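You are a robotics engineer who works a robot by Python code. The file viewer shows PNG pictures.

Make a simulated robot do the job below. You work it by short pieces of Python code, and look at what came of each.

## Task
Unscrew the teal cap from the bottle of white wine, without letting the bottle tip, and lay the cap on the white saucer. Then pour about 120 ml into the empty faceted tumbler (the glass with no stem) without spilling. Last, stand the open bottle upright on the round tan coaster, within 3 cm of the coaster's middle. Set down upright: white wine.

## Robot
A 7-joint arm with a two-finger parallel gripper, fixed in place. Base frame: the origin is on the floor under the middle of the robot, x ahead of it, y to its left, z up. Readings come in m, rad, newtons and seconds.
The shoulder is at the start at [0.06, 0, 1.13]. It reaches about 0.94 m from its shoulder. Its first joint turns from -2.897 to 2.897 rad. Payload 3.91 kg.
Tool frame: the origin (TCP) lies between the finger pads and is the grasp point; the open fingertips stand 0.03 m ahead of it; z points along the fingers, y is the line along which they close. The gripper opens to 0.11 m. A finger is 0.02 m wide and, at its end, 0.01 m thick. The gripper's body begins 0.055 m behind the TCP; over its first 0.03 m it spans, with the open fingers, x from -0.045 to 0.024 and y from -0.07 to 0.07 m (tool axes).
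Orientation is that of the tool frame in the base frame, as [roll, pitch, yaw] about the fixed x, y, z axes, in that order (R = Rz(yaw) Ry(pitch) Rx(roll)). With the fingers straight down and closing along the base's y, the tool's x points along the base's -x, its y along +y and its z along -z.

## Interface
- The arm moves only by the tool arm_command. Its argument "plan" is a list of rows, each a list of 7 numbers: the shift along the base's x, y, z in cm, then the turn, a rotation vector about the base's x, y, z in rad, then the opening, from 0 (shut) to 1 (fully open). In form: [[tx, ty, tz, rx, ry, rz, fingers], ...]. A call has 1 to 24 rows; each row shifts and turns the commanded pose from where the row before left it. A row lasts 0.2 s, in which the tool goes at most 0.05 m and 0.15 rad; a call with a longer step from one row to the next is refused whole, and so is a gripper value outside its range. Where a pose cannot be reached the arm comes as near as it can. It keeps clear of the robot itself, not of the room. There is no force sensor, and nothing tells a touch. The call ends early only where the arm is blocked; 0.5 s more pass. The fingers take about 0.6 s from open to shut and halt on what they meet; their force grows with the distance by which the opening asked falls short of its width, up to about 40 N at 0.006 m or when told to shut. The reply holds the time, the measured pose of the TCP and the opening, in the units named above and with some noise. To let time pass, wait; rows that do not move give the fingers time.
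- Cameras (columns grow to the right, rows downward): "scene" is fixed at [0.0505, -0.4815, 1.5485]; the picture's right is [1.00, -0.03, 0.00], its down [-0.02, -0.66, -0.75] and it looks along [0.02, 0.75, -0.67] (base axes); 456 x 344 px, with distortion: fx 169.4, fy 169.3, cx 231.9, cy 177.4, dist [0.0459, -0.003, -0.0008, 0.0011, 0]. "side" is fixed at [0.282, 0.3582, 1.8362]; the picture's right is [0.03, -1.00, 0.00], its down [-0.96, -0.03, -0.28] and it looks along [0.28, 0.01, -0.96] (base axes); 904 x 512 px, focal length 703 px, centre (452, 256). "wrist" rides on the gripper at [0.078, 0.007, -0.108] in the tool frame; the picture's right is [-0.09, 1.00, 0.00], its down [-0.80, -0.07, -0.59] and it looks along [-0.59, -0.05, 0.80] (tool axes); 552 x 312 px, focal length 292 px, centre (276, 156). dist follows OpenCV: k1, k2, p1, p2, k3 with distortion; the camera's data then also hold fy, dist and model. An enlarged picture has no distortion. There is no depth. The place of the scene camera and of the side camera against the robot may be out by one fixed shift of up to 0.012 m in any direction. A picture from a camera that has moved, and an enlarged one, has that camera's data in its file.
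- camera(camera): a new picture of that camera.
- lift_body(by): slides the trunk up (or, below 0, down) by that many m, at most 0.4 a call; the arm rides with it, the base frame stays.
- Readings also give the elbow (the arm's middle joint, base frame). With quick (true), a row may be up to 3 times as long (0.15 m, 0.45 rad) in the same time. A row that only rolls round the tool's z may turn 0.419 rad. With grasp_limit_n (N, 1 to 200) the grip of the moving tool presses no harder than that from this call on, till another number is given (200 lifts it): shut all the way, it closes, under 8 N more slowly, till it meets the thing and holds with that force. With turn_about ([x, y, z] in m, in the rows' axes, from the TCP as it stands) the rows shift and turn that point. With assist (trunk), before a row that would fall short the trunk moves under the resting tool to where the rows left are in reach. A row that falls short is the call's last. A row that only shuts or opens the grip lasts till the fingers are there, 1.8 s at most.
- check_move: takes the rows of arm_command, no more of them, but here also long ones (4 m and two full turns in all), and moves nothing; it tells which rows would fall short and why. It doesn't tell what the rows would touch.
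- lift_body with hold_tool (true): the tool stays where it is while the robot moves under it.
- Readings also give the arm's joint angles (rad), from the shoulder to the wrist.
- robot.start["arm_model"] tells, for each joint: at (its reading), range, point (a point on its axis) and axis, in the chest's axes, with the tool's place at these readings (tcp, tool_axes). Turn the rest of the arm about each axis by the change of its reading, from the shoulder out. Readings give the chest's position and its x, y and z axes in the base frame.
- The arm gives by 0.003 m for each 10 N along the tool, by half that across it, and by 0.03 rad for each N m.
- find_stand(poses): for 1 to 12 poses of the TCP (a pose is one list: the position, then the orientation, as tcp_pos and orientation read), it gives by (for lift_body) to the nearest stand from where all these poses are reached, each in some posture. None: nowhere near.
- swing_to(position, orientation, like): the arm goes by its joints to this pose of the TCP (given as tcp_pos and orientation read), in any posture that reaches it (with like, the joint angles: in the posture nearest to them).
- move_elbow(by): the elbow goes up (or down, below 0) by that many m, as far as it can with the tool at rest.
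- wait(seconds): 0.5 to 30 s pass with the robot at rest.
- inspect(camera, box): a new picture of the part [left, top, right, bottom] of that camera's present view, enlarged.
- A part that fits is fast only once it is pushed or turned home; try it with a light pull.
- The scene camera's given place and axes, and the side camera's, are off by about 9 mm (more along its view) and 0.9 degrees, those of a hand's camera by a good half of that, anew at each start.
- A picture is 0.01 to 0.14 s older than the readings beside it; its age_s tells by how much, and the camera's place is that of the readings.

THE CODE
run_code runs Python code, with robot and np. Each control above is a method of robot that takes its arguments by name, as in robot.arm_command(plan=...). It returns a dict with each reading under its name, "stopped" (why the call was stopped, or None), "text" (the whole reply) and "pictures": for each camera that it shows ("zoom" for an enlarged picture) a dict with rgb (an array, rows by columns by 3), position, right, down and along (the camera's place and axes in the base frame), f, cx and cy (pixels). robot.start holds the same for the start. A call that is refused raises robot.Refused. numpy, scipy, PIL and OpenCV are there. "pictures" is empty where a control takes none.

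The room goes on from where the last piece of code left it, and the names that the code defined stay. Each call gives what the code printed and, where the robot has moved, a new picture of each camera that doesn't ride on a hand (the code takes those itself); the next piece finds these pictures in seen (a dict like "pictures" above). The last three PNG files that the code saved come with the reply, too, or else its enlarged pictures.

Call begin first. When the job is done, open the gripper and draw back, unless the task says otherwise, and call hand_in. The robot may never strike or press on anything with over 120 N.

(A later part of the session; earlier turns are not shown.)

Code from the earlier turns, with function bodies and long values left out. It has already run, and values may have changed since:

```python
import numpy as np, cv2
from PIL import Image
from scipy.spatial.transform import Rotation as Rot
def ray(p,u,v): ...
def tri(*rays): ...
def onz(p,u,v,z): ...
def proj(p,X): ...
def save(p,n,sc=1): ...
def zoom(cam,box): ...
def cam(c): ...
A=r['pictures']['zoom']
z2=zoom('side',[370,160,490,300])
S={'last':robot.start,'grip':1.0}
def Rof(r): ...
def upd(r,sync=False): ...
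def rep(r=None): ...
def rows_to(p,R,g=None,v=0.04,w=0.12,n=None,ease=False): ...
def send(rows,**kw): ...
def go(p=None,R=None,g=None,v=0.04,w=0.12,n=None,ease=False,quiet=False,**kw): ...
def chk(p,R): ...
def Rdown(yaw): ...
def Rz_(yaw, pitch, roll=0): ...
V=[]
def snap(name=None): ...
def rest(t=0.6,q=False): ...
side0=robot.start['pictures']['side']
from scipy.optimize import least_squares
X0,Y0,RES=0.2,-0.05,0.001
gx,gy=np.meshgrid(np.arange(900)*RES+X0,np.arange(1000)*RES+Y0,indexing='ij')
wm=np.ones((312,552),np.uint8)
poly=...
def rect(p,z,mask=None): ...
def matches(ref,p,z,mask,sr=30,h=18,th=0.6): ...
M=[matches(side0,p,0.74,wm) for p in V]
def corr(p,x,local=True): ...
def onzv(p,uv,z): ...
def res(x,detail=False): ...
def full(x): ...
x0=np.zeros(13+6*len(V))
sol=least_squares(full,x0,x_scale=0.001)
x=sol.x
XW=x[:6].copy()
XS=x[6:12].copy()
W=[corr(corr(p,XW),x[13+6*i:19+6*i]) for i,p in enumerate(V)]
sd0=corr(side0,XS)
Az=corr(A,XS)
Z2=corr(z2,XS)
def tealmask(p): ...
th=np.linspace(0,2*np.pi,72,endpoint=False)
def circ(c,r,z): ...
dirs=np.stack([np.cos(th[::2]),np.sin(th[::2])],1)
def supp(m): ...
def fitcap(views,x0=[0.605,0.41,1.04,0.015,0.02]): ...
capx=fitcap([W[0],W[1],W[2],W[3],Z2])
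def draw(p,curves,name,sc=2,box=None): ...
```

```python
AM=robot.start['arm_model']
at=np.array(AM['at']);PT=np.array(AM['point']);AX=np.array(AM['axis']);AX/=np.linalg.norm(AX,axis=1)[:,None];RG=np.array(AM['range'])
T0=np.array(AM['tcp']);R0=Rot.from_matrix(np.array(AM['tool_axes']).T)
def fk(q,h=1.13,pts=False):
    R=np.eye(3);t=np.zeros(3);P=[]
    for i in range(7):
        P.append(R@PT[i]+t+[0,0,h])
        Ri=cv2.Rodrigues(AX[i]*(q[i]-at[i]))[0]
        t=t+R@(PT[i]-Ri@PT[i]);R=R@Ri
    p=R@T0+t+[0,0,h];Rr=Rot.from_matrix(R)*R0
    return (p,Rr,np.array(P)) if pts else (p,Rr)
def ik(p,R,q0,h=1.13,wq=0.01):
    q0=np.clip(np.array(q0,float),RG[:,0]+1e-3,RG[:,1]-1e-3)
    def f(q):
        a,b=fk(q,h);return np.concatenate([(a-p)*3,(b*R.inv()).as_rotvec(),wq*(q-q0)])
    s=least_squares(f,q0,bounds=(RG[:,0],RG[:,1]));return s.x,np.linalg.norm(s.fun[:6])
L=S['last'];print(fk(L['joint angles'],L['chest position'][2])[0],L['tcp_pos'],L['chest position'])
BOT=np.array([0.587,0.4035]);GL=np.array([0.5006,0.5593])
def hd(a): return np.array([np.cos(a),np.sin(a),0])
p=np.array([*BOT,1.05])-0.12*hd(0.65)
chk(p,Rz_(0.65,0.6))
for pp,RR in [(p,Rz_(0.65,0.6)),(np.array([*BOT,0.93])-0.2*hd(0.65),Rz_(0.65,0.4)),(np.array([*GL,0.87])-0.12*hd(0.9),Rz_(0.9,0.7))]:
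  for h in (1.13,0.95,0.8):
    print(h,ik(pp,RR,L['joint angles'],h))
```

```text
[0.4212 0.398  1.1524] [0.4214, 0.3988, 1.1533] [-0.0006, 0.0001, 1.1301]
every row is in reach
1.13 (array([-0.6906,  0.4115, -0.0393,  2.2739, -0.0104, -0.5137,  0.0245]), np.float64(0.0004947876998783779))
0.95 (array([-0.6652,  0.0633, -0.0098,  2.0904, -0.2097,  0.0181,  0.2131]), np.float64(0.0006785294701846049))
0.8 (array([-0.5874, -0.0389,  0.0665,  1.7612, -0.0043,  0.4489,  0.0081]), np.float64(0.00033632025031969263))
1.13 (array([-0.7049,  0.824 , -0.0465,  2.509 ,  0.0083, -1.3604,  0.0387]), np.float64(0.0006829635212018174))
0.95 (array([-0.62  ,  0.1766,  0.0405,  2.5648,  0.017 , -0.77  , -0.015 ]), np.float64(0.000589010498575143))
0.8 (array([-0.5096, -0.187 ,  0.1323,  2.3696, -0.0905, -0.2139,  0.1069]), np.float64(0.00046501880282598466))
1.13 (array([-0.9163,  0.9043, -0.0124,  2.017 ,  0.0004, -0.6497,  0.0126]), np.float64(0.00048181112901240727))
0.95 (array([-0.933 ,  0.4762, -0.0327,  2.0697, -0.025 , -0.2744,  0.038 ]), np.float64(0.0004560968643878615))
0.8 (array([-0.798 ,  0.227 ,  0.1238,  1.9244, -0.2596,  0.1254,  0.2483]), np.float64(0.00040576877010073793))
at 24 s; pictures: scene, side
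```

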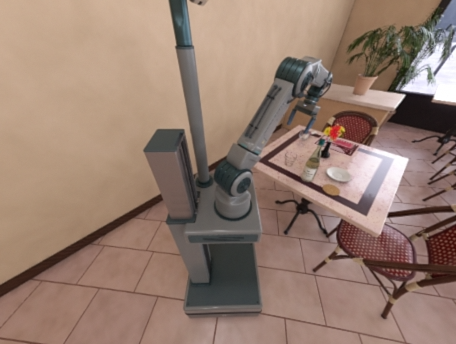

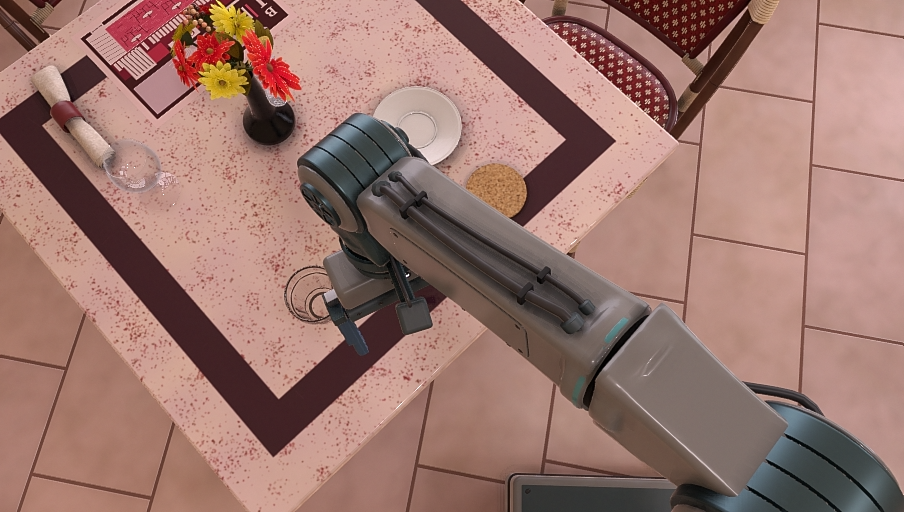

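```python
def wz(box):
    return corr(zoom('wrist',box),XW)
def wsnap(name=None,flip=False):
    p=corr(snap(),XW)
    if name: save(p['rgb'][::-1,::-1].copy() if flip else p,name,1.6)
    return p
go([0.46,0.31,1.13],Rz_(0.65,1.0),quiet=True)
go(np.array([*BOT,1.065])-0.11*hd(0.65),Rz_(0.65,0.6),v=0.03);rest()
c1=wsnap('a.png',True)
uv=proj(c1,[*BOT,1.03]);print(uv)
c1z=wz([uv[0]-70,uv[1]-40,uv[0]+70,uv[1]+40]);save(c1z,'b.png',2)
```

```text
t 27.7 pos [0.5008, 0.3355, 1.0669] err mm [ 1.4 -1.4  1.9] rot err [-0.001  0.002 -0.001] w 0.11 q [-0.833, 0.396, -0.211, 2.234, -0.131, -0.456, 0.176] stop None
t 28.3 pos [0.4998, 0.335, 1.0653] err mm [ 0.4 -1.9  0.3] rot err [-0.001  0.004  0.003] w 0.11 q [-0.833, 0.398, -0.209, 2.236, -0.131, -0.457, 0.176] stop None
view 7 [0.3917 0.2596 1.0619]
[286.024 108.867]
at 28 s; pictures: scene, side, a.png, b.png
```

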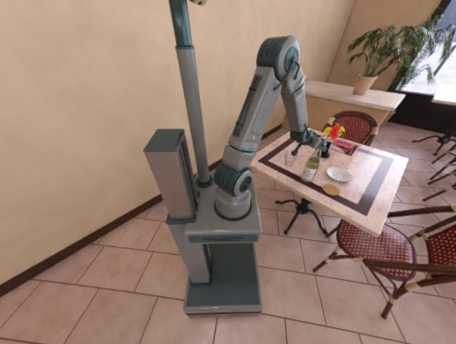

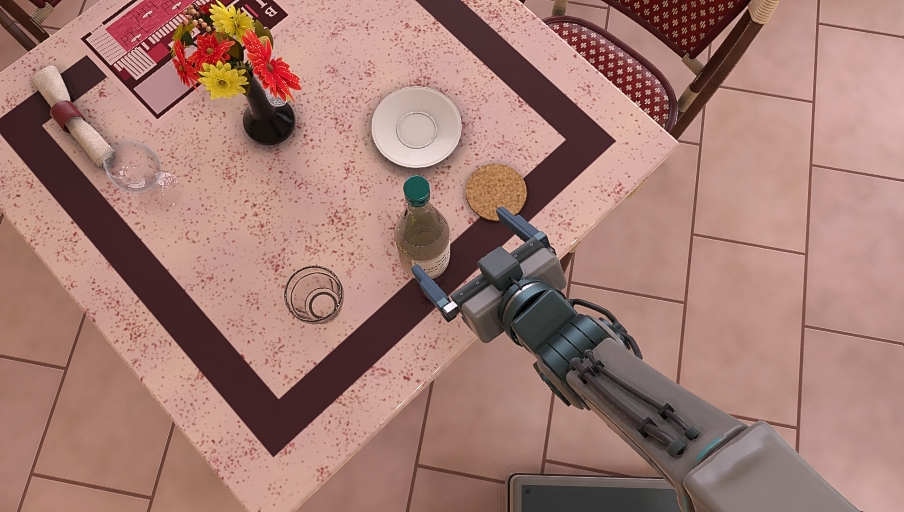

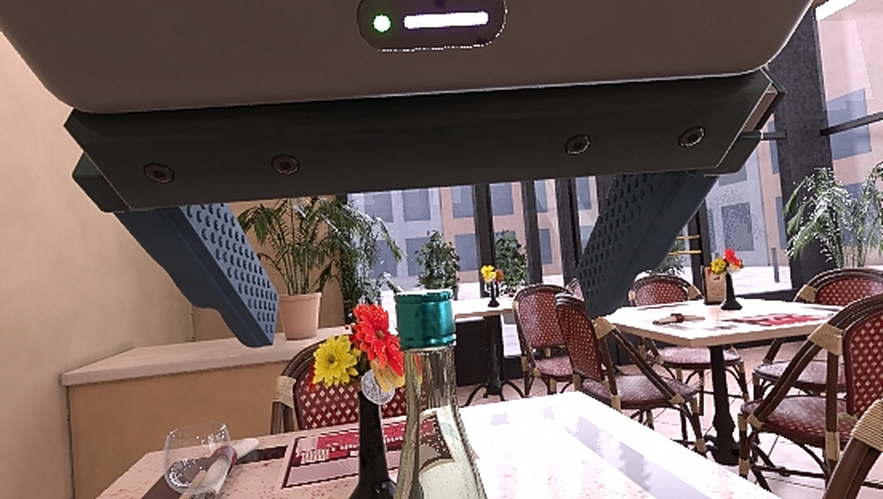

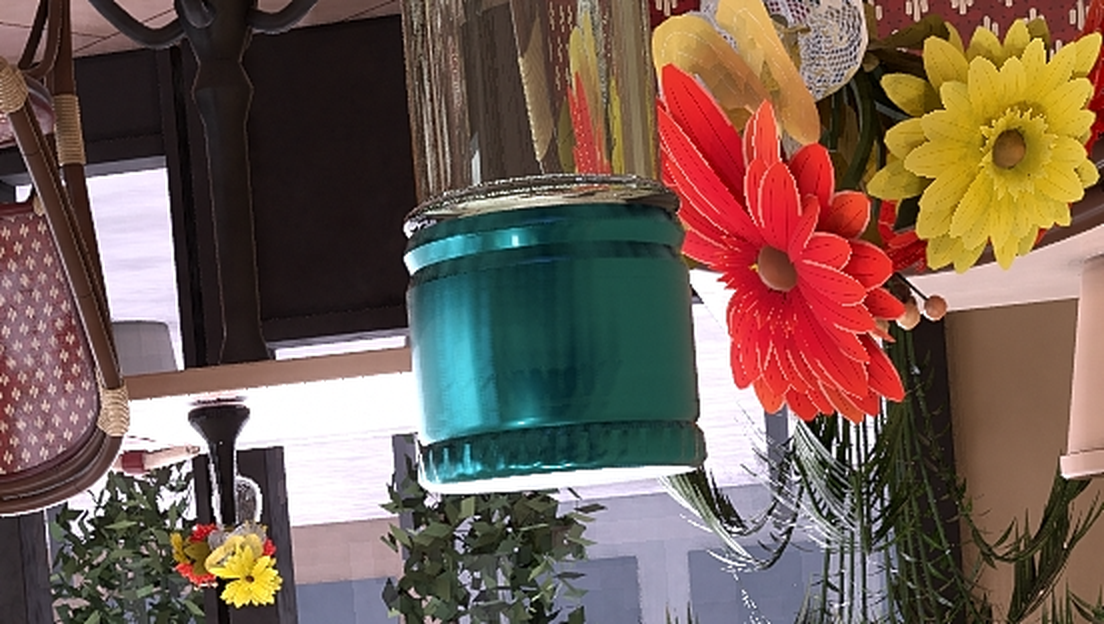

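```python
draw(c1z,[circ(BOT,0.0152,1.049),circ(BOT,0.0152,1.022)],'a.png',2)
go(np.array([*BOT,0.93])-0.16*hd(0.65),Rz_(0.65,0.5),v=0.03,quiet=True);rest()
c2=wsnap()
uv=proj(c2,[*BOT,0.88]);print(uv)
c2z=wz([uv[0]-170,0,uv[0]+170,192]);save(c2z['rgb'][::-1,::-1].copy(),'b.png',2)
go(np.array([*GL,0.88])-0.14*hd(0.9),Rz_(0.9,0.8),v=0.03,quiet=True);rest()
c3=wsnap()
uv=proj(c3,[*GL,0.79]);print(uv)
c3z=wz([uv[0]-125,max(0,uv[1]-70),uv[0]+125,max(0,uv[1]-70)+141]);save(c3z['rgb'][::-1,::-1].copy(),'c.png',2)
```

```text
t 30.4 pos [0.4598, 0.3048, 0.9307] err mm [ 0.2 -1.9  0.7] rot err [0.001 0.004 0.004] w 0.11 q [-0.834, 0.768, -0.199, 2.393, -0.038, -1.079, 0.161] stop None
view 8 [0.3507 0.2289 0.9147]
[284.4839  83.1761]
t 32.8 pos [0.4136, 0.4449, 0.8808] err mm [ 0.  -4.7  0.8] rot err [ 0.005 -0.002  0.003] w 0.11 q [-0.977, 0.831, -0.093, 2.077, -0.082, -0.541, 0.127] stop None
view 9 [0.3283 0.346  0.9046]
[285.5594  87.3152]
at 33 s; pictures: scene, side, a.png, b.png, c.png
```

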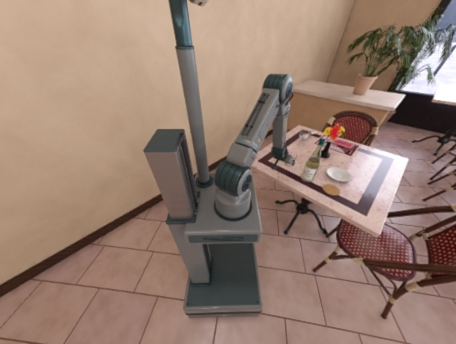

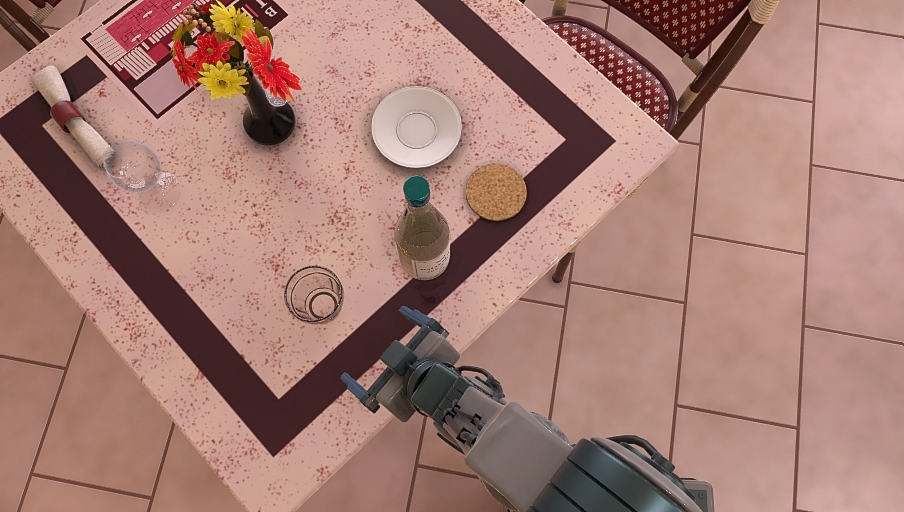

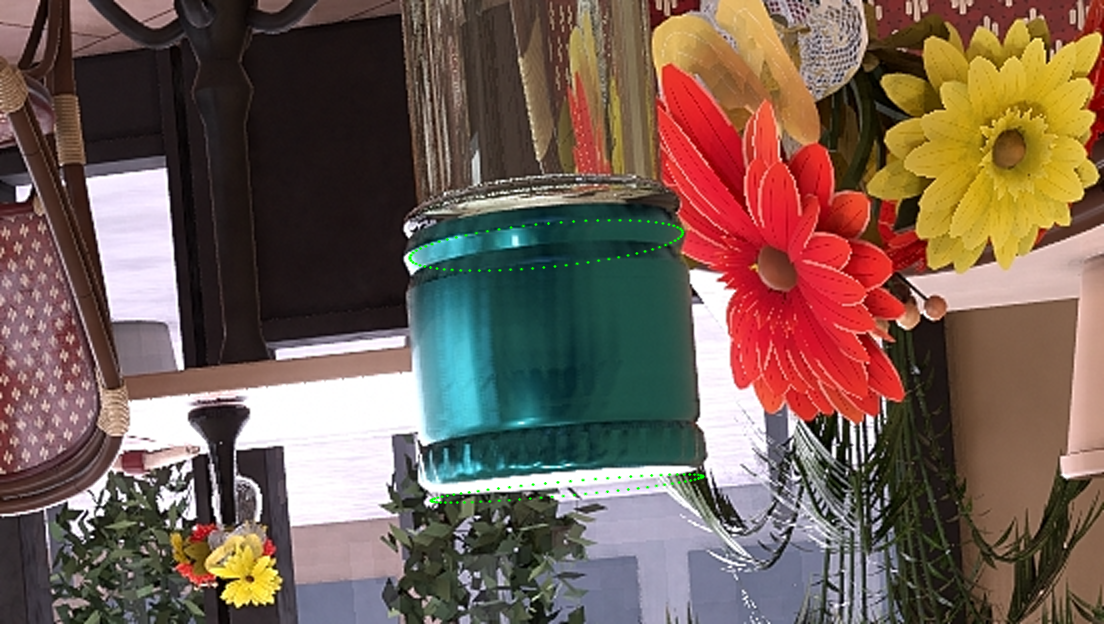

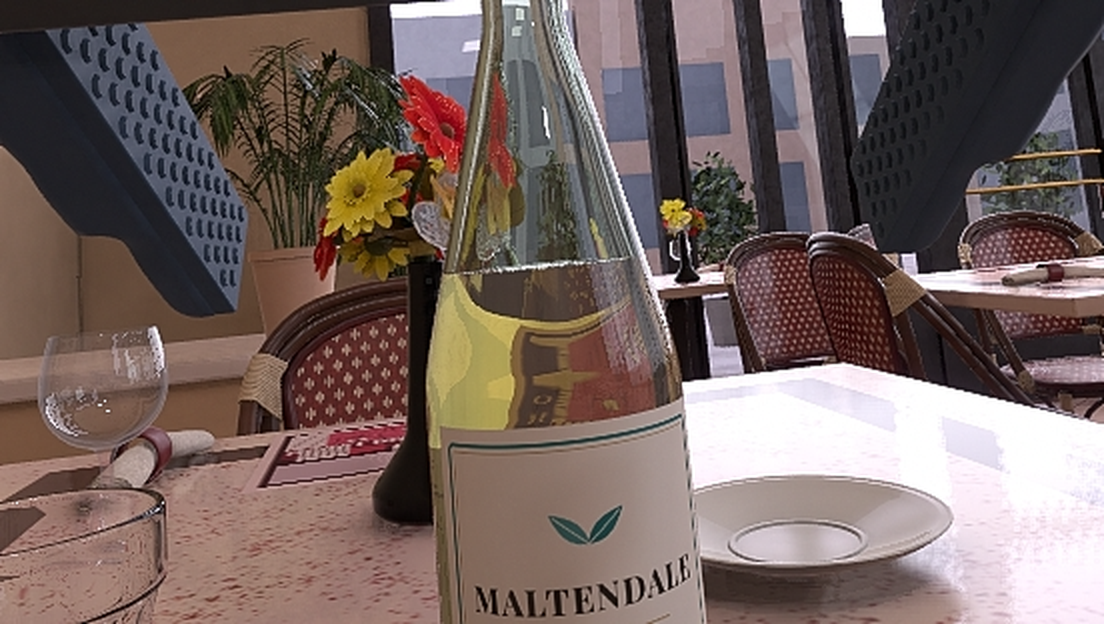

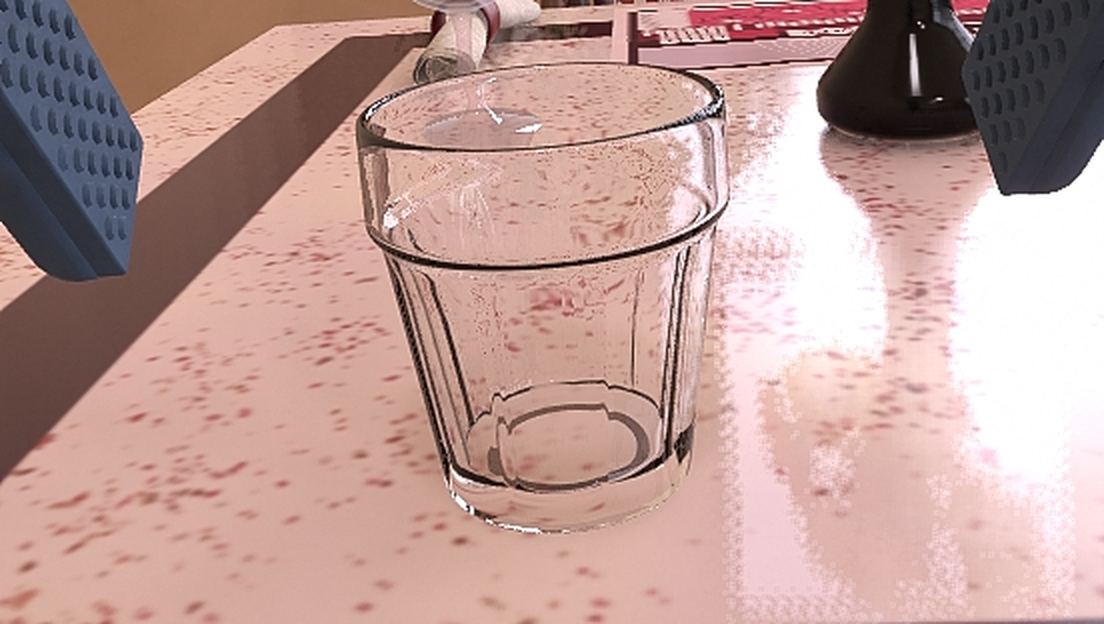

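```python
def unflip(pts,sc=2,Wd=552,Hd=312): return np.array([[Wd-u/sc,Hd-v/sc] for u,v in pts])
def rz(p,uv,c):  # silhouette point -> (r,z) by closest approach to a vertical axis
    o,d=ray(p,*uv);t=((np.array(c)-o[:2])@d[:2])/(d[:2]@d[:2]);P=o+t*d
    return np.cross(np.r_[d[:2],0]/np.linalg.norm(d[:2]),np.r_[P[:2]-c,0])[2],P[2]
print('bottle')
for pt in [(482,10),(570,5),(474,90),(592,90),(455,190),(620,185),(443,272),(644,255),(432,340),(668,320),(427,400),(681,380),(432,490),(692,470),(440,610),(704,600)]:
    print(pt,np.array(rz(c2z,unflip([pt])[0],BOT)))
th2=np.linspace(0,2*np.pi,720)
def cdist(p,uvs,c,r,z):
    P=proj(p,np.stack([c[0]+r*np.cos(th2),c[1]+r*np.sin(th2),np.full_like(th2,z)],1))
    return np.array([np.linalg.norm(P-u,axis=1).min() for u in uvs])
rimA=np.array([(213,425),(327,424),(270,370),(270,480)],float)
rimC=unflip([(357,128),(726,92),(545,152),(540,63),(450,151),(640,135),(440,78),(640,65)])
s=least_squares(lambda x:np.r_[cdist(Az,rimA,x,x[2],x[3]),cdist(c3z,rimC,x,x[2],x[3])],[0.5,0.559,0.042,0.835],x_scale=0.001,diff_step=1e-3);print(s.x,s.fun)
GL=s.x[:2];RIM=s.x[3];RR=s.x[2]
for nm,pts in dict(band=[(367,228),(520,268),(724,205),(640,250),(420,259)],inbot=[(452,468),(545,491),(660,467),(500,487)],base=[(560,533),(470,515),(660,508)]).items():
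    s=least_squares(lambda x:cdist(c3z,unflip(pts),GL,x[0],x[1]),[0.033,0.78],x_scale=0.001,diff_step=1e-3);print(nm,s.x,s.fun)
for pt in [(358,140),(729,110),(365,220),(728,195),(385,260),(717,235),(415,370),(705,340),(445,480),(692,450)]:
    print(pt,np.array(rz(c3z,unflip([pt])[0],GL)))
uv=proj(sd0,[*GL,0.8]);g0=corr(zoom('side',[uv[0]-75,uv[1]-43,uv[0]+75,uv[1]+43]),XS)
draw(g0,[circ(GL,RR,RIM)],'a.png',1.5)
```

```text
bottle
(482, 10) [0.0127 0.9924]
(570, 5) [-0.0164  0.9916]
(474, 90) [0.0174 0.9659]
(592, 90) [-0.021   0.9625]
(455, 190) [0.0259 0.934 ]
(620, 185) [-0.027   0.9308]
(443, 272) [0.0315 0.9086]
(644, 255) [-0.0324  0.908 ]
(432, 340) [0.0364 0.8882]
(668, 320) [-0.0379  0.8873]
(427, 400) [0.0392 0.8705]
(681, 380) [-0.04    0.8688]
(432, 490) [0.0396 0.8439]
(692, 470) [-0.0405  0.8418]
(440, 610) [0.0397 0.8095]
(704, 600) [-0.04   0.804]
[0.5015 0.5577 0.0423 0.8406] [1.0871 1.8294 0.1876 1.8681 1.9034 0.4788 0.4107 0.8493 1.298  0.9121
 0.5624 0.752 ]
band [2.0512 0.0988] [15.4583 13.8684 11.1059  9.6091  3.6918]
inbot [0.03   0.7621] [0.4739 0.8268 1.0675 0.5458]
base [0.0291 0.7518] [0.6999 0.2305 0.7323]
(358, 140) [0.0412 0.8369]
(729, 110) [-0.0425  0.8367]
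(365, 220) [0.0415 0.8184]
(728, 195) [-0.0412  0.8169]
(385, 260) [0.038  0.8084]
(717, 235) [-0.0382  0.8074]
(415, 370) [0.0338 0.7811]
(705, 340) [-0.034   0.7819]
(445, 480) [0.0294 0.7528]
(692, 450) [-0.0294  0.7543]
at 33 s; pictures: a.png
```

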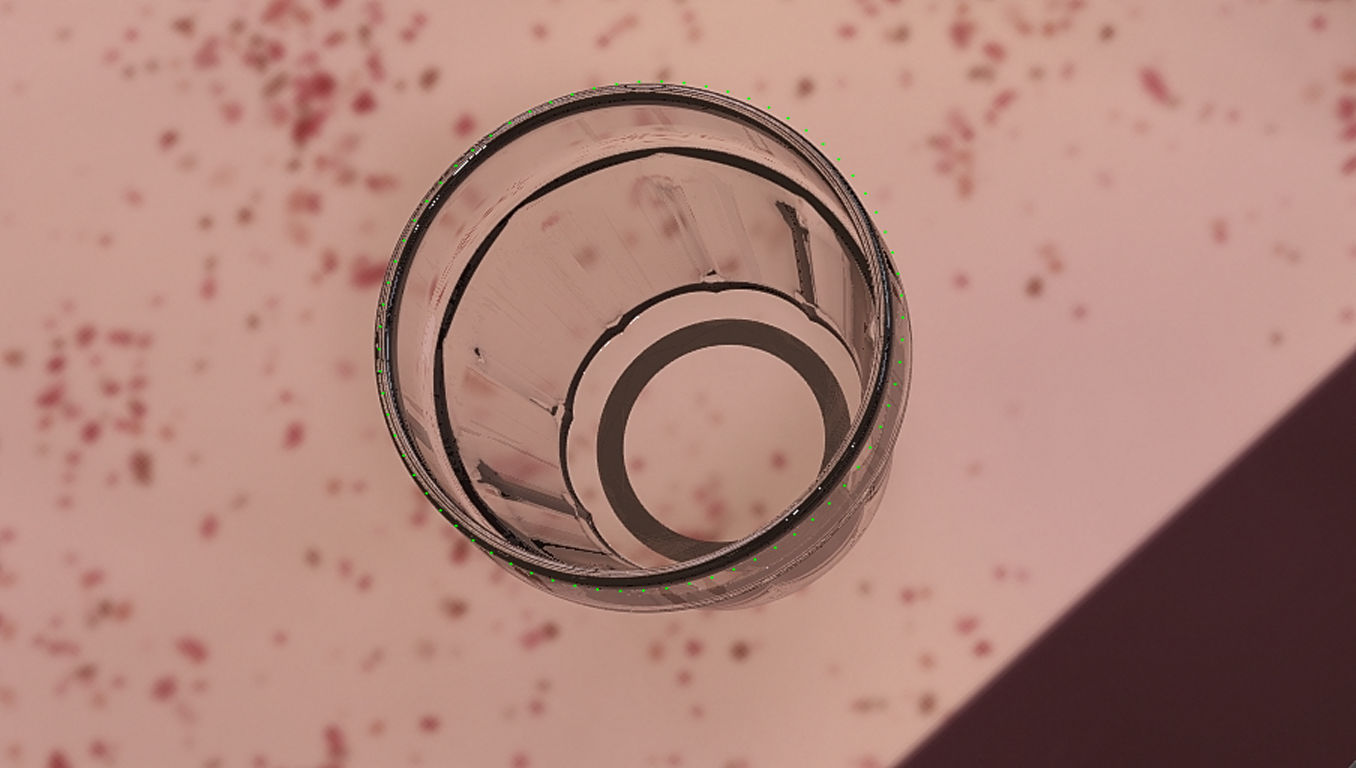

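```python
def meas(n=3):
    ps=[];Rs=[]
    for i in range(n):
        r=robot.wait(seconds=0.5);upd(r);ps.append(r['tcp_pos']);Rs.append(r['orientation'])
    return np.mean(ps,0),Rot.from_euler('xyz',Rs).mean()
def trim(p=None,R=None,it=2,n=3):
    p=np.array(S['p'] if p is None else p);R=S['R'] if R is None else R
    for i in range(it+1):
        mp,mR=meas(n);e=p-mp;er=(R*mR.inv()).as_rotvec()
        print('trim err',(e*1000).round(1),er.round(4))
        if i==it or (np.abs(e).max()<0.0005 and np.abs(er).max()<0.003): break
        S['p']=mp;S['R']=mR;go(p,R,n=2,quiet=True)
    S['p']=p;S['R']=R
go([0.42,0.36,1.0],Rz_(0.7,1.1),quiet=True)
go([0.48,0.34,1.14],Rdown(0.6),quiet=True)
go([*BOT,1.12],Rdown(0.6),g=0.55)
trim()
h1=wsnap();uv=proj(h1,[*BOT,1.04]);print(uv)
h1z=wz([uv[0]-90,max(0,uv[1]-50),uv[0]+90,max(0,uv[1]-50)+102])
draw(h1z,[circ(BOT,0.0155,1.048),circ(BOT,0.0155,1.019)],'a.png',2)
```

```text
t 36.9 pos [0.5832, 0.401, 1.1196] err mm [-3.8 -2.5 -0.4] rot err [0.    0.006 0.004] w 0.0605 q [-0.654, 0.85, -0.007, 0.909, 0.01, 1.388, 0.044] stop None
trim err [3.5 2.3 0.7] [-0.0013 -0.0045 -0.0036]
trim err [-1.7  1.3 -1.2] [-0.0009  0.0042  0.0024]
trim err [-1.9 -1.4 -1.2] [-0.0009  0.0042  0.0024]
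view 10 [0.5206 0.3661 1.2278]
[280.7131  83.0338]
at 43 s; pictures: scene, side, a.png
```

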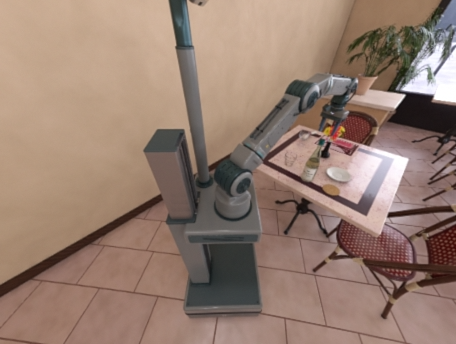

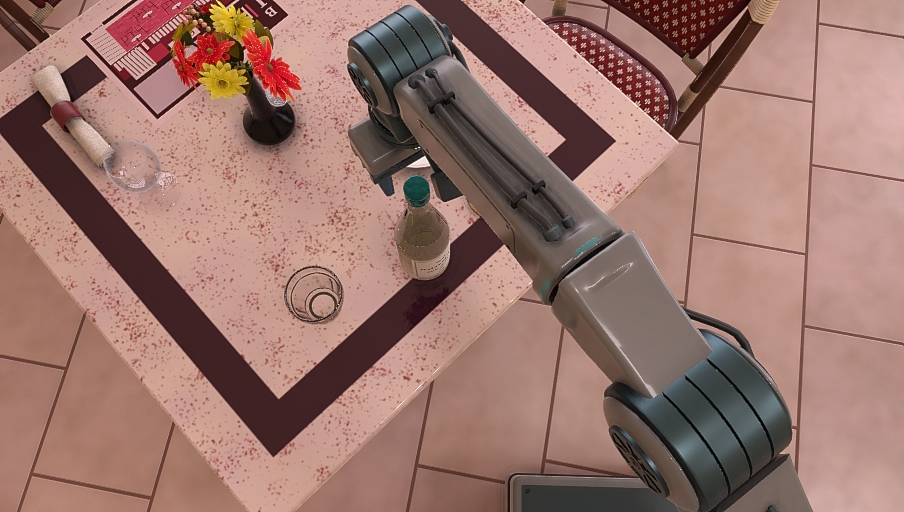

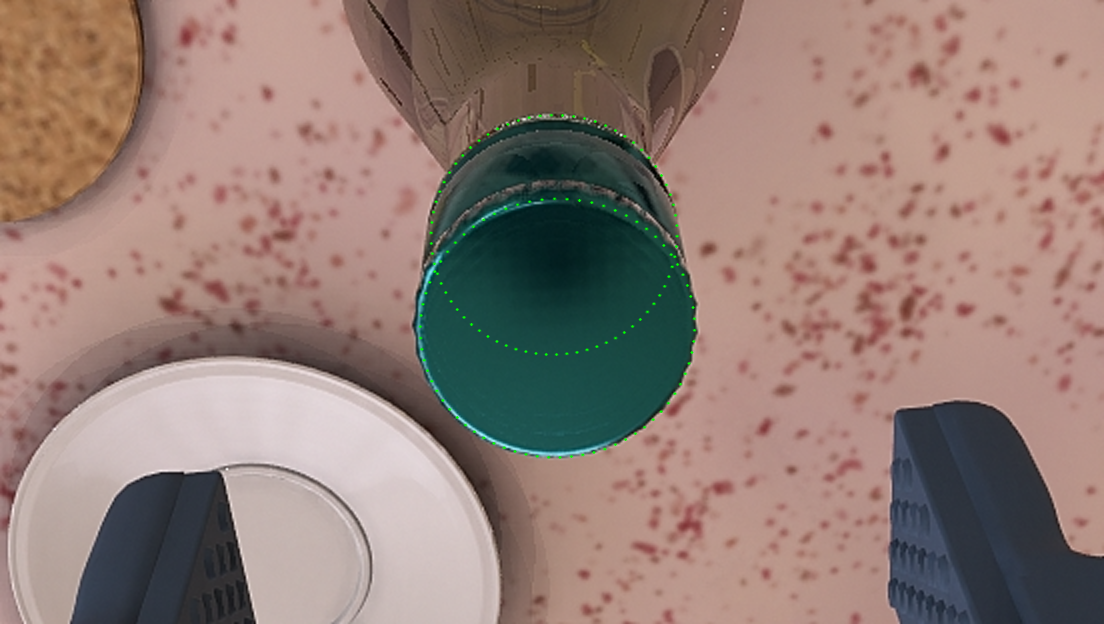

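```python
def fingers(p,w=None):
    w=S['last']['width'] if w is None else w
    R=Rof(S['last']);t=np.array(S['last']['tcp_pos']);o=[]
    for s in (-1,1):
        o.append(t+R.apply([[x,s*w/2,0.03] for x in np.linspace(-0.01,0.01,11)]+[[0.01,s*w/2,z] for z in np.linspace(-0.03,0.03,21)]))
    return o
def sync():
    S['p'],S['R']=meas(2)
sync()
go([*BOT,1.11],Rdown(-1.0),g=0.5,w=0.14)
sync()
go([*BOT,1.053],Rdown(-1.0),v=0.015)
trim(it=3,n=2)
h1z=wz([186,70,386,183])
draw(h1z,[circ(BOT,0.0155,1.048),circ(BOT,0.0155,1.019)]+fingers(h1z),'a.png',2)
sb=zoom('scene',[285,130,355,195]);save(sb,'b.png',2)
```

```text
t 46.7 pos [0.5868, 0.4045, 1.1067] err mm [-0.2  1.  -3.3] rot err [ 0.001  0.002 -0.002] w 0.0555 q [-0.782, 0.878, -0.297, 0.911, 0.234, 1.379, 1.545] stop None
t 49.1 pos [0.5877, 0.4015, 1.0553] err mm [ 0.7 -2.   2.3] rot err [ 0.004  0.001 -0.006] w 0.0555 q [-0.785, 0.909, -0.288, 1.007, 0.241, 1.255, 1.532] stop None
trim err [-0.7  2.  -2.5] [-0.0031 -0.0027  0.0056]
trim err [ 0.2 -2.   0.6] [-0.0017  0.0008 -0.0034]
trim err [-0.1 -0.4 -0.2] [-0.0017  0.0008 -0.0034]
trim err [1.4 1.7 1.8] [-0.0008 -0.0024  0.0046]
at 55 s; pictures: scene, side, a.png, b.png
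```

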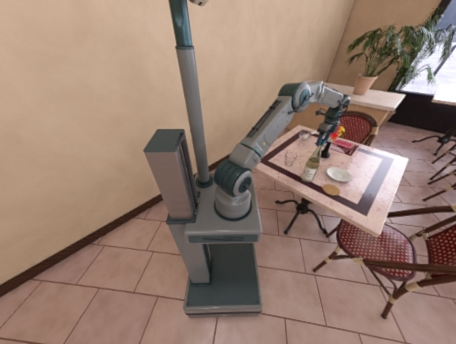

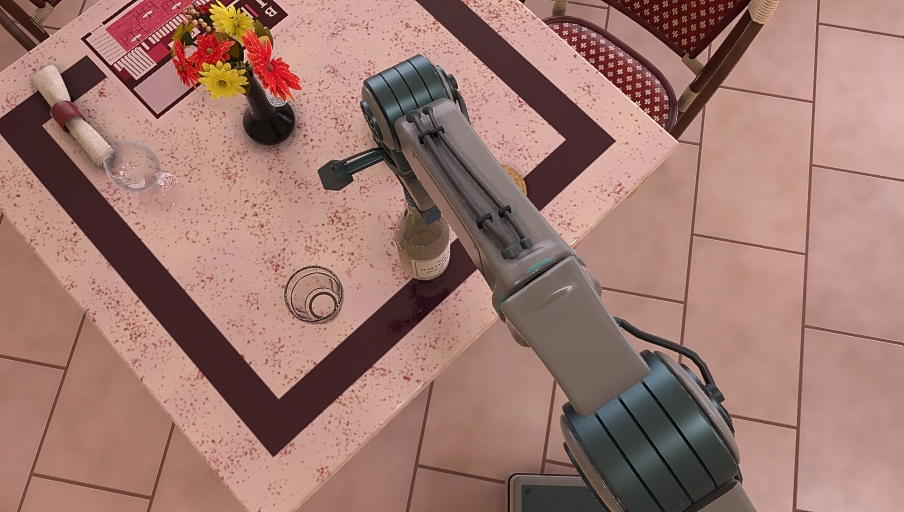

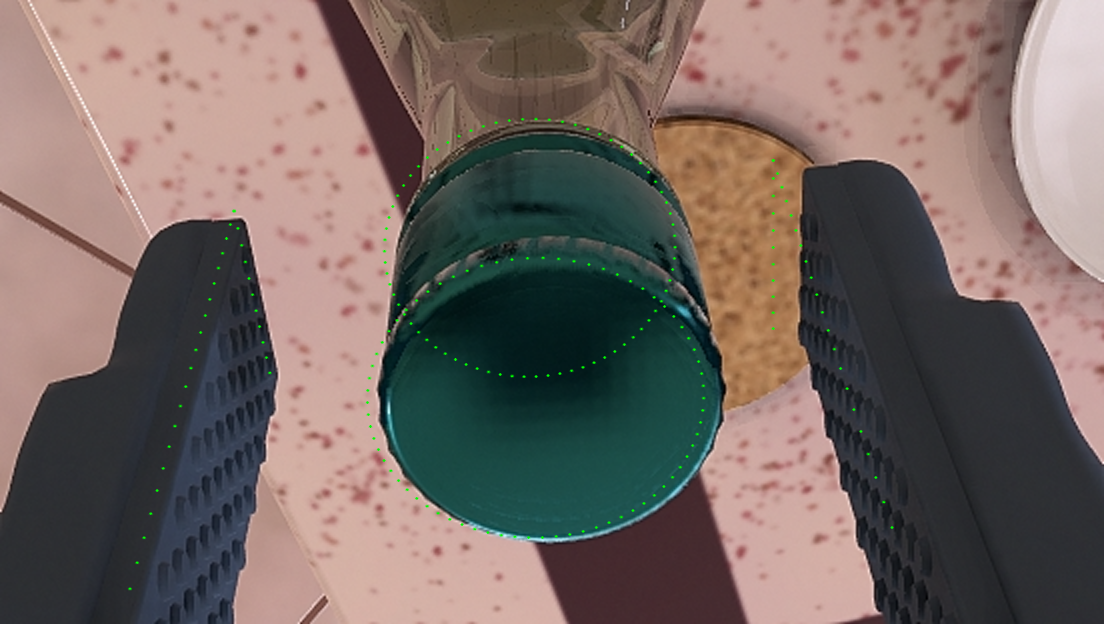

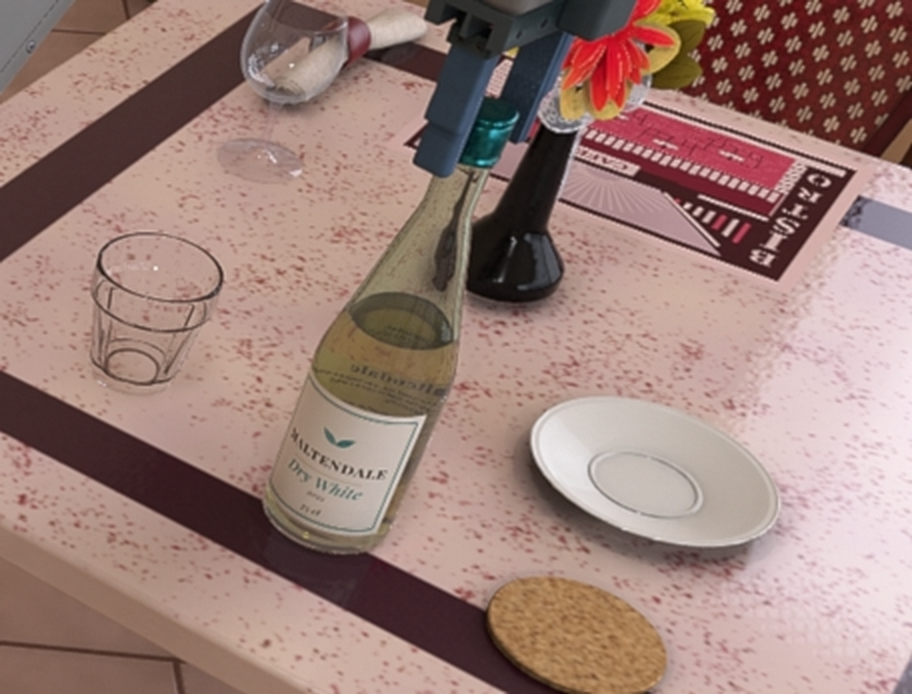

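```python
go(S['p']+[0.0006,0.0006,0.0006],g=0.33,n=3)
r=send([[0,0,0,0,0,0,0.29],[0,0,0,0,0,0,0.26],[0,0,0,0,0,0,0.0],[0,0,0,0,0,0,0.0]]);rep()
print(meas(2)[0])
sb0=zoom('scene',[285,130,355,195])
h1z=wz([186,70,386,183]);save(h1z,'a.png',2)
S['p'],S['R']=meas(2);Pg=S['p'].copy()
go(S['p']+[0,0,-0.006],n=4)
print(meas(2)[0]-Pg)
h2z=wz([186,70,386,183]);save(h2z,'b.png',2)
print(S['last']['text'])
```

```text
t 56.3 pos [0.5868, 0.4044, 1.0529] err mm [-0.8  0.3 -0.7] rot err [ 0.001  0.002 -0.005] w 0.0363 q [-0.787, 0.915, -0.288, 1.005, 0.241, 1.253, 1.536] stop None
t 57.9 pos [0.5863, 0.4042, 1.0527] err mm [-1.3  0.1 -0.9] rot err [-0.     0.004 -0.004] w 0.032 q [-0.787, 0.913, -0.288, 1.005, 0.241, 1.255, 1.536] stop None
[0.5863 0.4042 1.0527]
t 60.9 pos [0.5863, 0.4042, 1.0527] err mm [0. 0. 6.] rot err [ 0.    -0.002 -0.   ] w 0.032 q [-0.787, 0.916, -0.288, 1.004, 0.241, 1.253, 1.536] stop None
[0.0001 0.     0.    ]
clock: 61.9
tcp_pos: [0.5864, 0.4042, 1.0527]
orientation: [-3.14, -0.001, 2.138]
width: 0.032
joint angles: [-0.785, 0.916, -0.288, 1.0, 0.241, 1.255, 1.536]
elbow: [0.2939, 0.2199, 1.3304]
trunk travel left (down, up): [-0.575, 0.035]
chest position: [-0.001, -0.0005, 1.1294]
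chest axes: [[1.0, 0.0001, 0.0006], [-0.0001, 1.0, 0.0002], [-0.0006, -0.0002, 1.0]]
at 62 s; pictures: scene, side, a.png, b.png
```

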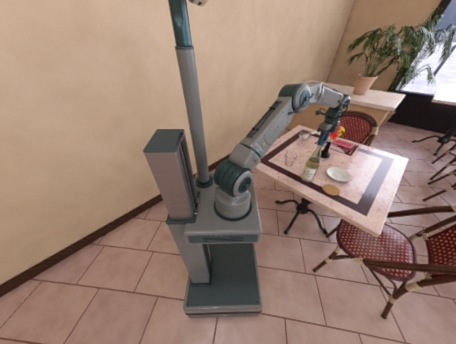

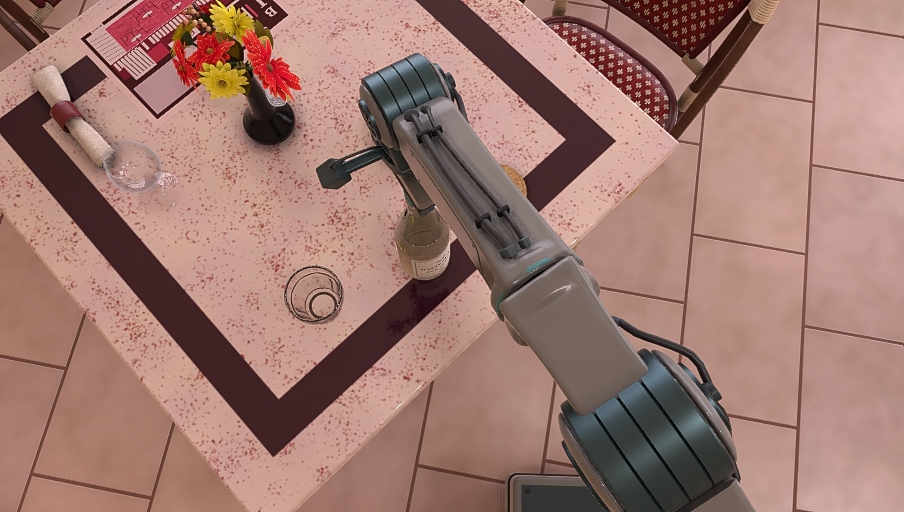

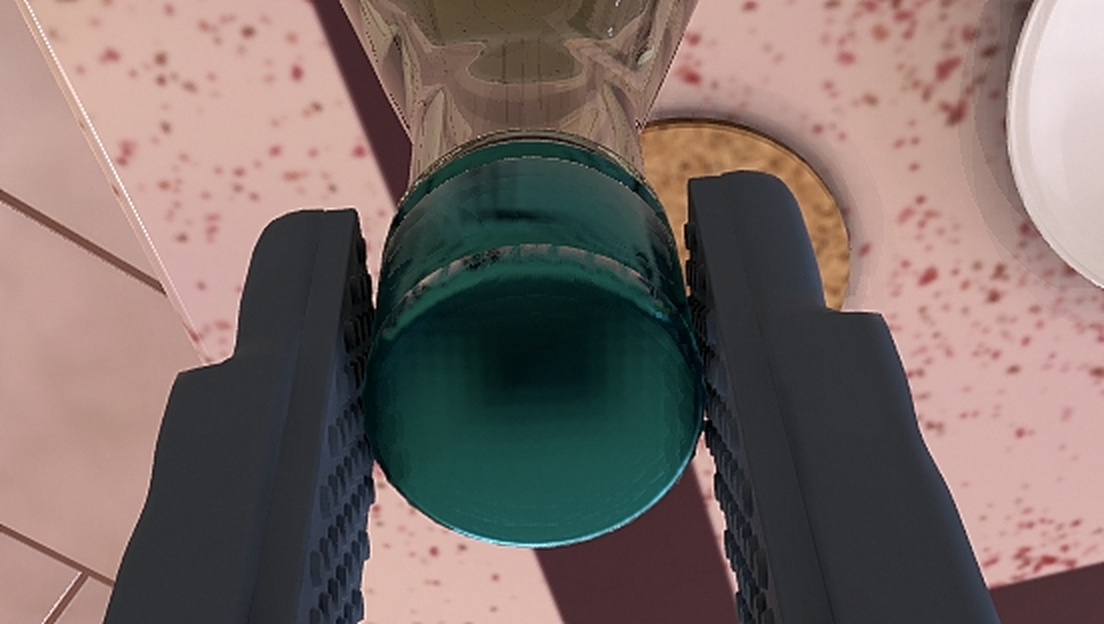

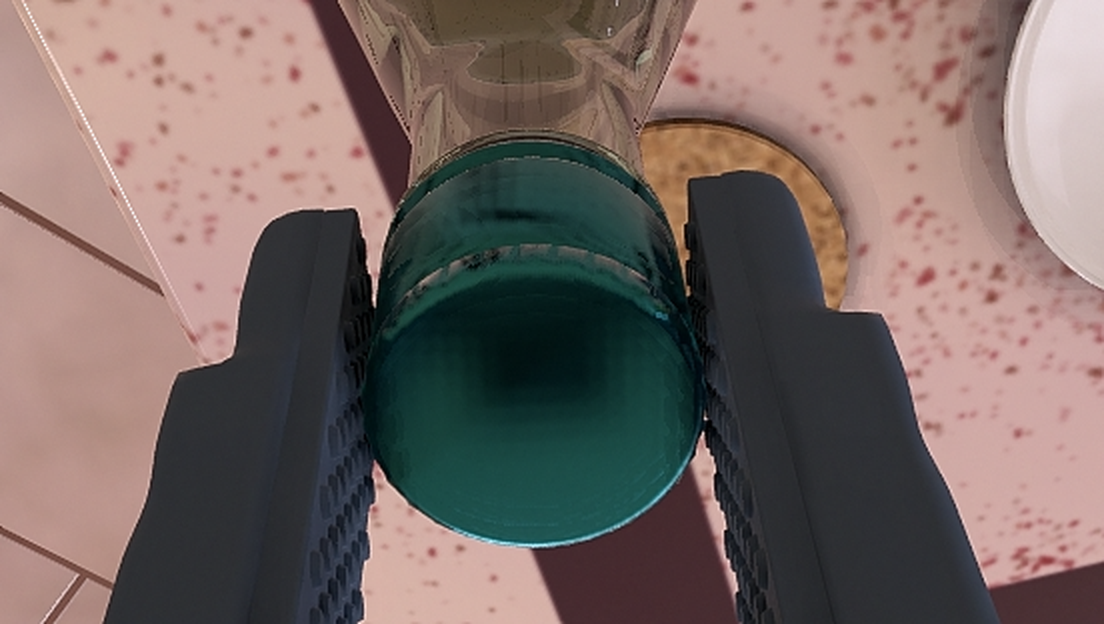

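```python
def label(name=None):
    a=zoom('side',[390,215,470,290]);b=zoom('scene',[290,135,345,190])
    a=a['rgb'][:,180:724];b=cv2.resize(b['rgb'],None,fx=512/b['rgb'].shape[0],fy=512/b['rgb'].shape[0],interpolation=cv2.INTER_CUBIC)
    im=np.hstack([a,b])
    if name: save(im,name)
    return im
l0=label('a.png')
go(S['p'],Rot.from_euler('z',0.35)*S['R'],n=7)
l1=label('b.png')
h2z=wz([186,70,386,183]);save(h2z,'c.png',2)
```

```text
t 63.8 pos [0.5847, 0.4043, 1.0535] err mm [-1.6  0.1  6.8] rot err [ 0.004 -0.    -0.005] w 0.032 q [-0.756, 0.904, -0.216, 1.012, 0.183, 1.243, 1.22] stop None
at 64 s; pictures: scene, side, a.png, b.png, c.png
```

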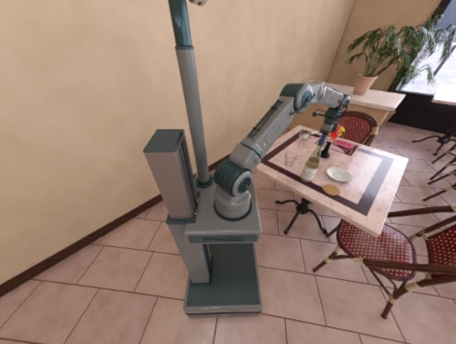

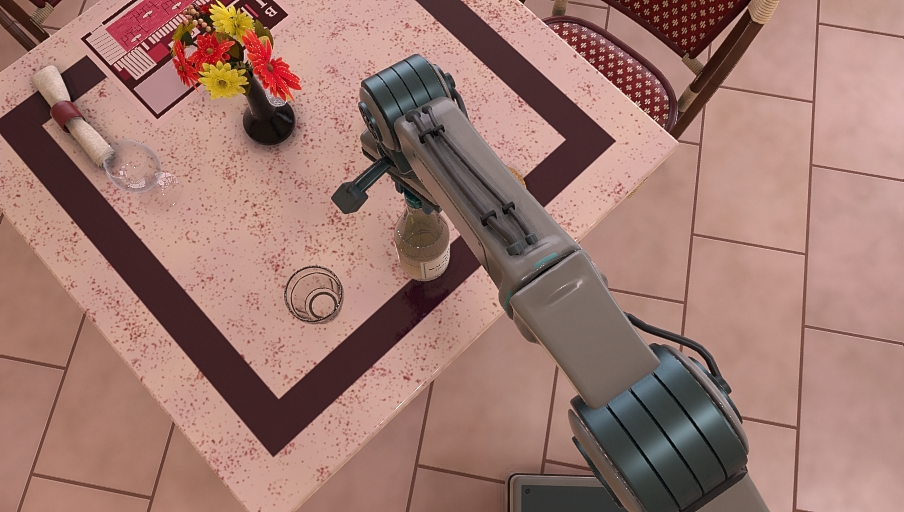

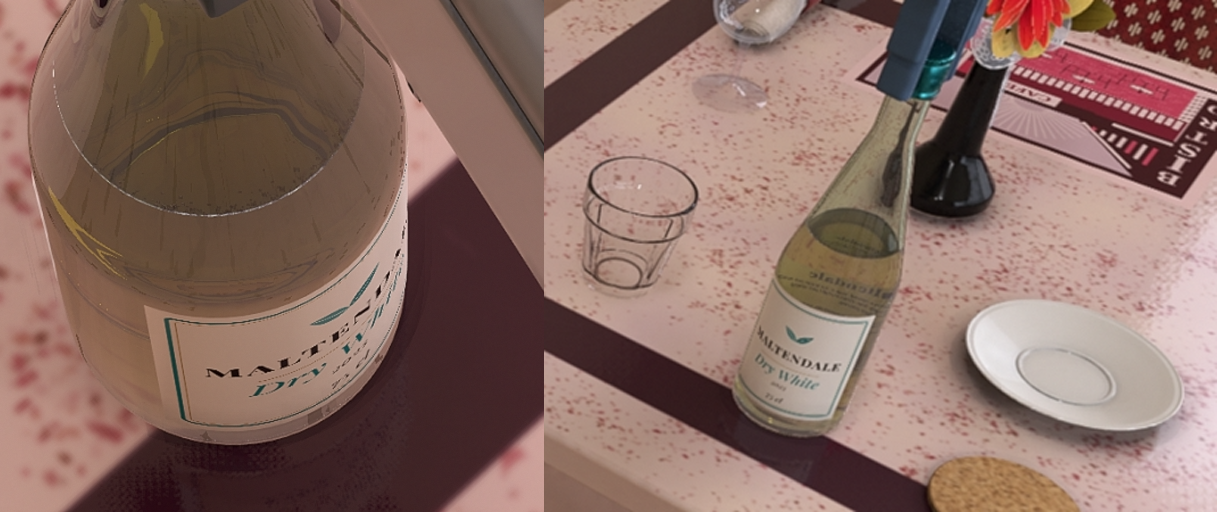

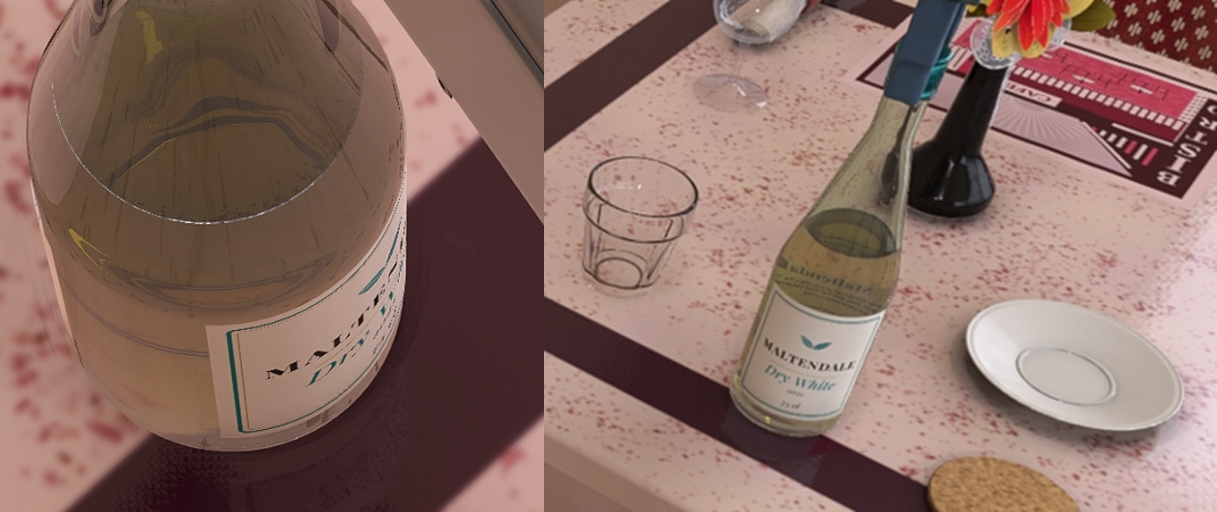

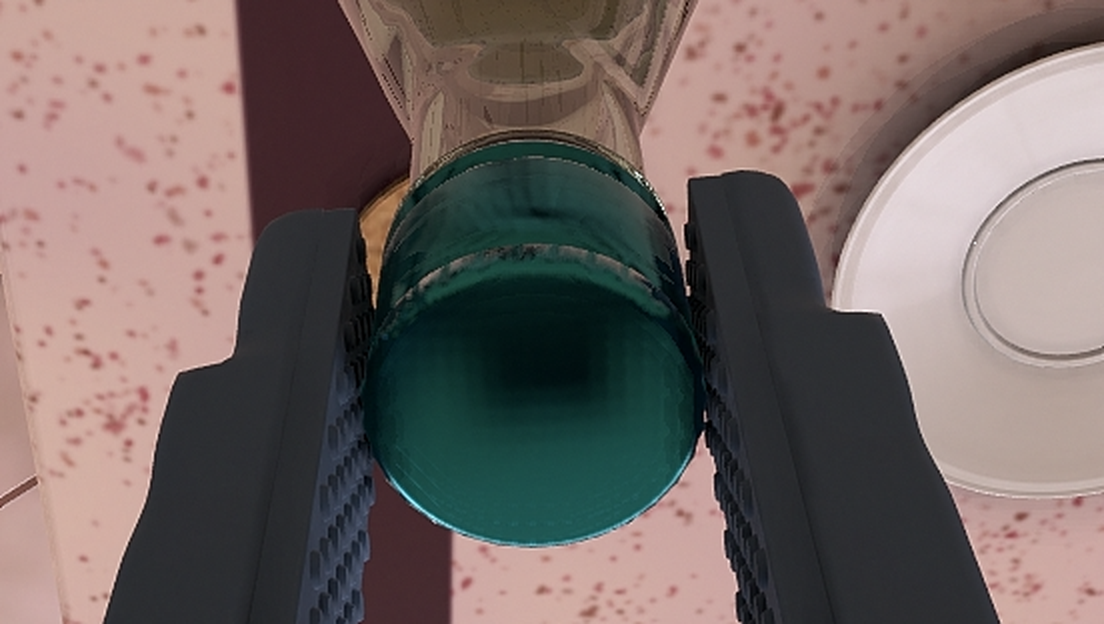

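```python
S['p'],S['R']=meas(2);Pg=S['p'].copy()
rows=[[0,0,-0.2,0,0,0,0]]*4+[[0,0,0,0,0,0,0]]+[[0,0,0,0,0,0.05,0]]*6
send(rows);rep()
l1=label('b.png')
rest()
h2z=wz([186,70,386,183]);save(h2z,'c.png',2)
print(S['last']['text'])
```

```text
t 67.4 pos [0.5869, 0.404, 1.0527] err mm [ 2.  -0.2  7.2] rot err [ 0.003 -0.008 -0.008] w 0.032 q [-0.726, 0.904, -0.155, 1.007, 0.129, 1.236, 0.953] stop None
t 68.0 pos [0.5868, 0.4041, 1.0527] err mm [ 2.  -0.1  7.2] rot err [ 0.003 -0.006 -0.004] w 0.032 q [-0.726, 0.904, -0.154, 1.005, 0.129, 1.236, 0.949] stop None
clock: 68.0
tcp_pos: [0.5868, 0.4041, 1.0527]
orientation: [3.138, 0.002, 2.78]
width: 0.032
joint angles: [-0.726, 0.904, -0.154, 1.005, 0.129, 1.236, 0.949]
elbow: [0.3056, 0.2088, 1.3348]
trunk travel left (down, up): [-0.575, 0.035]
chest position: [-0.0006, -0.0, 1.13]
chest axes: [[1.0, 0.0002, 0.0013], [-0.0002, 1.0, 0.0007], [-0.0013, -0.0007, 1.0]]
at 68 s; pictures: scene, side, b.png, c.png
```

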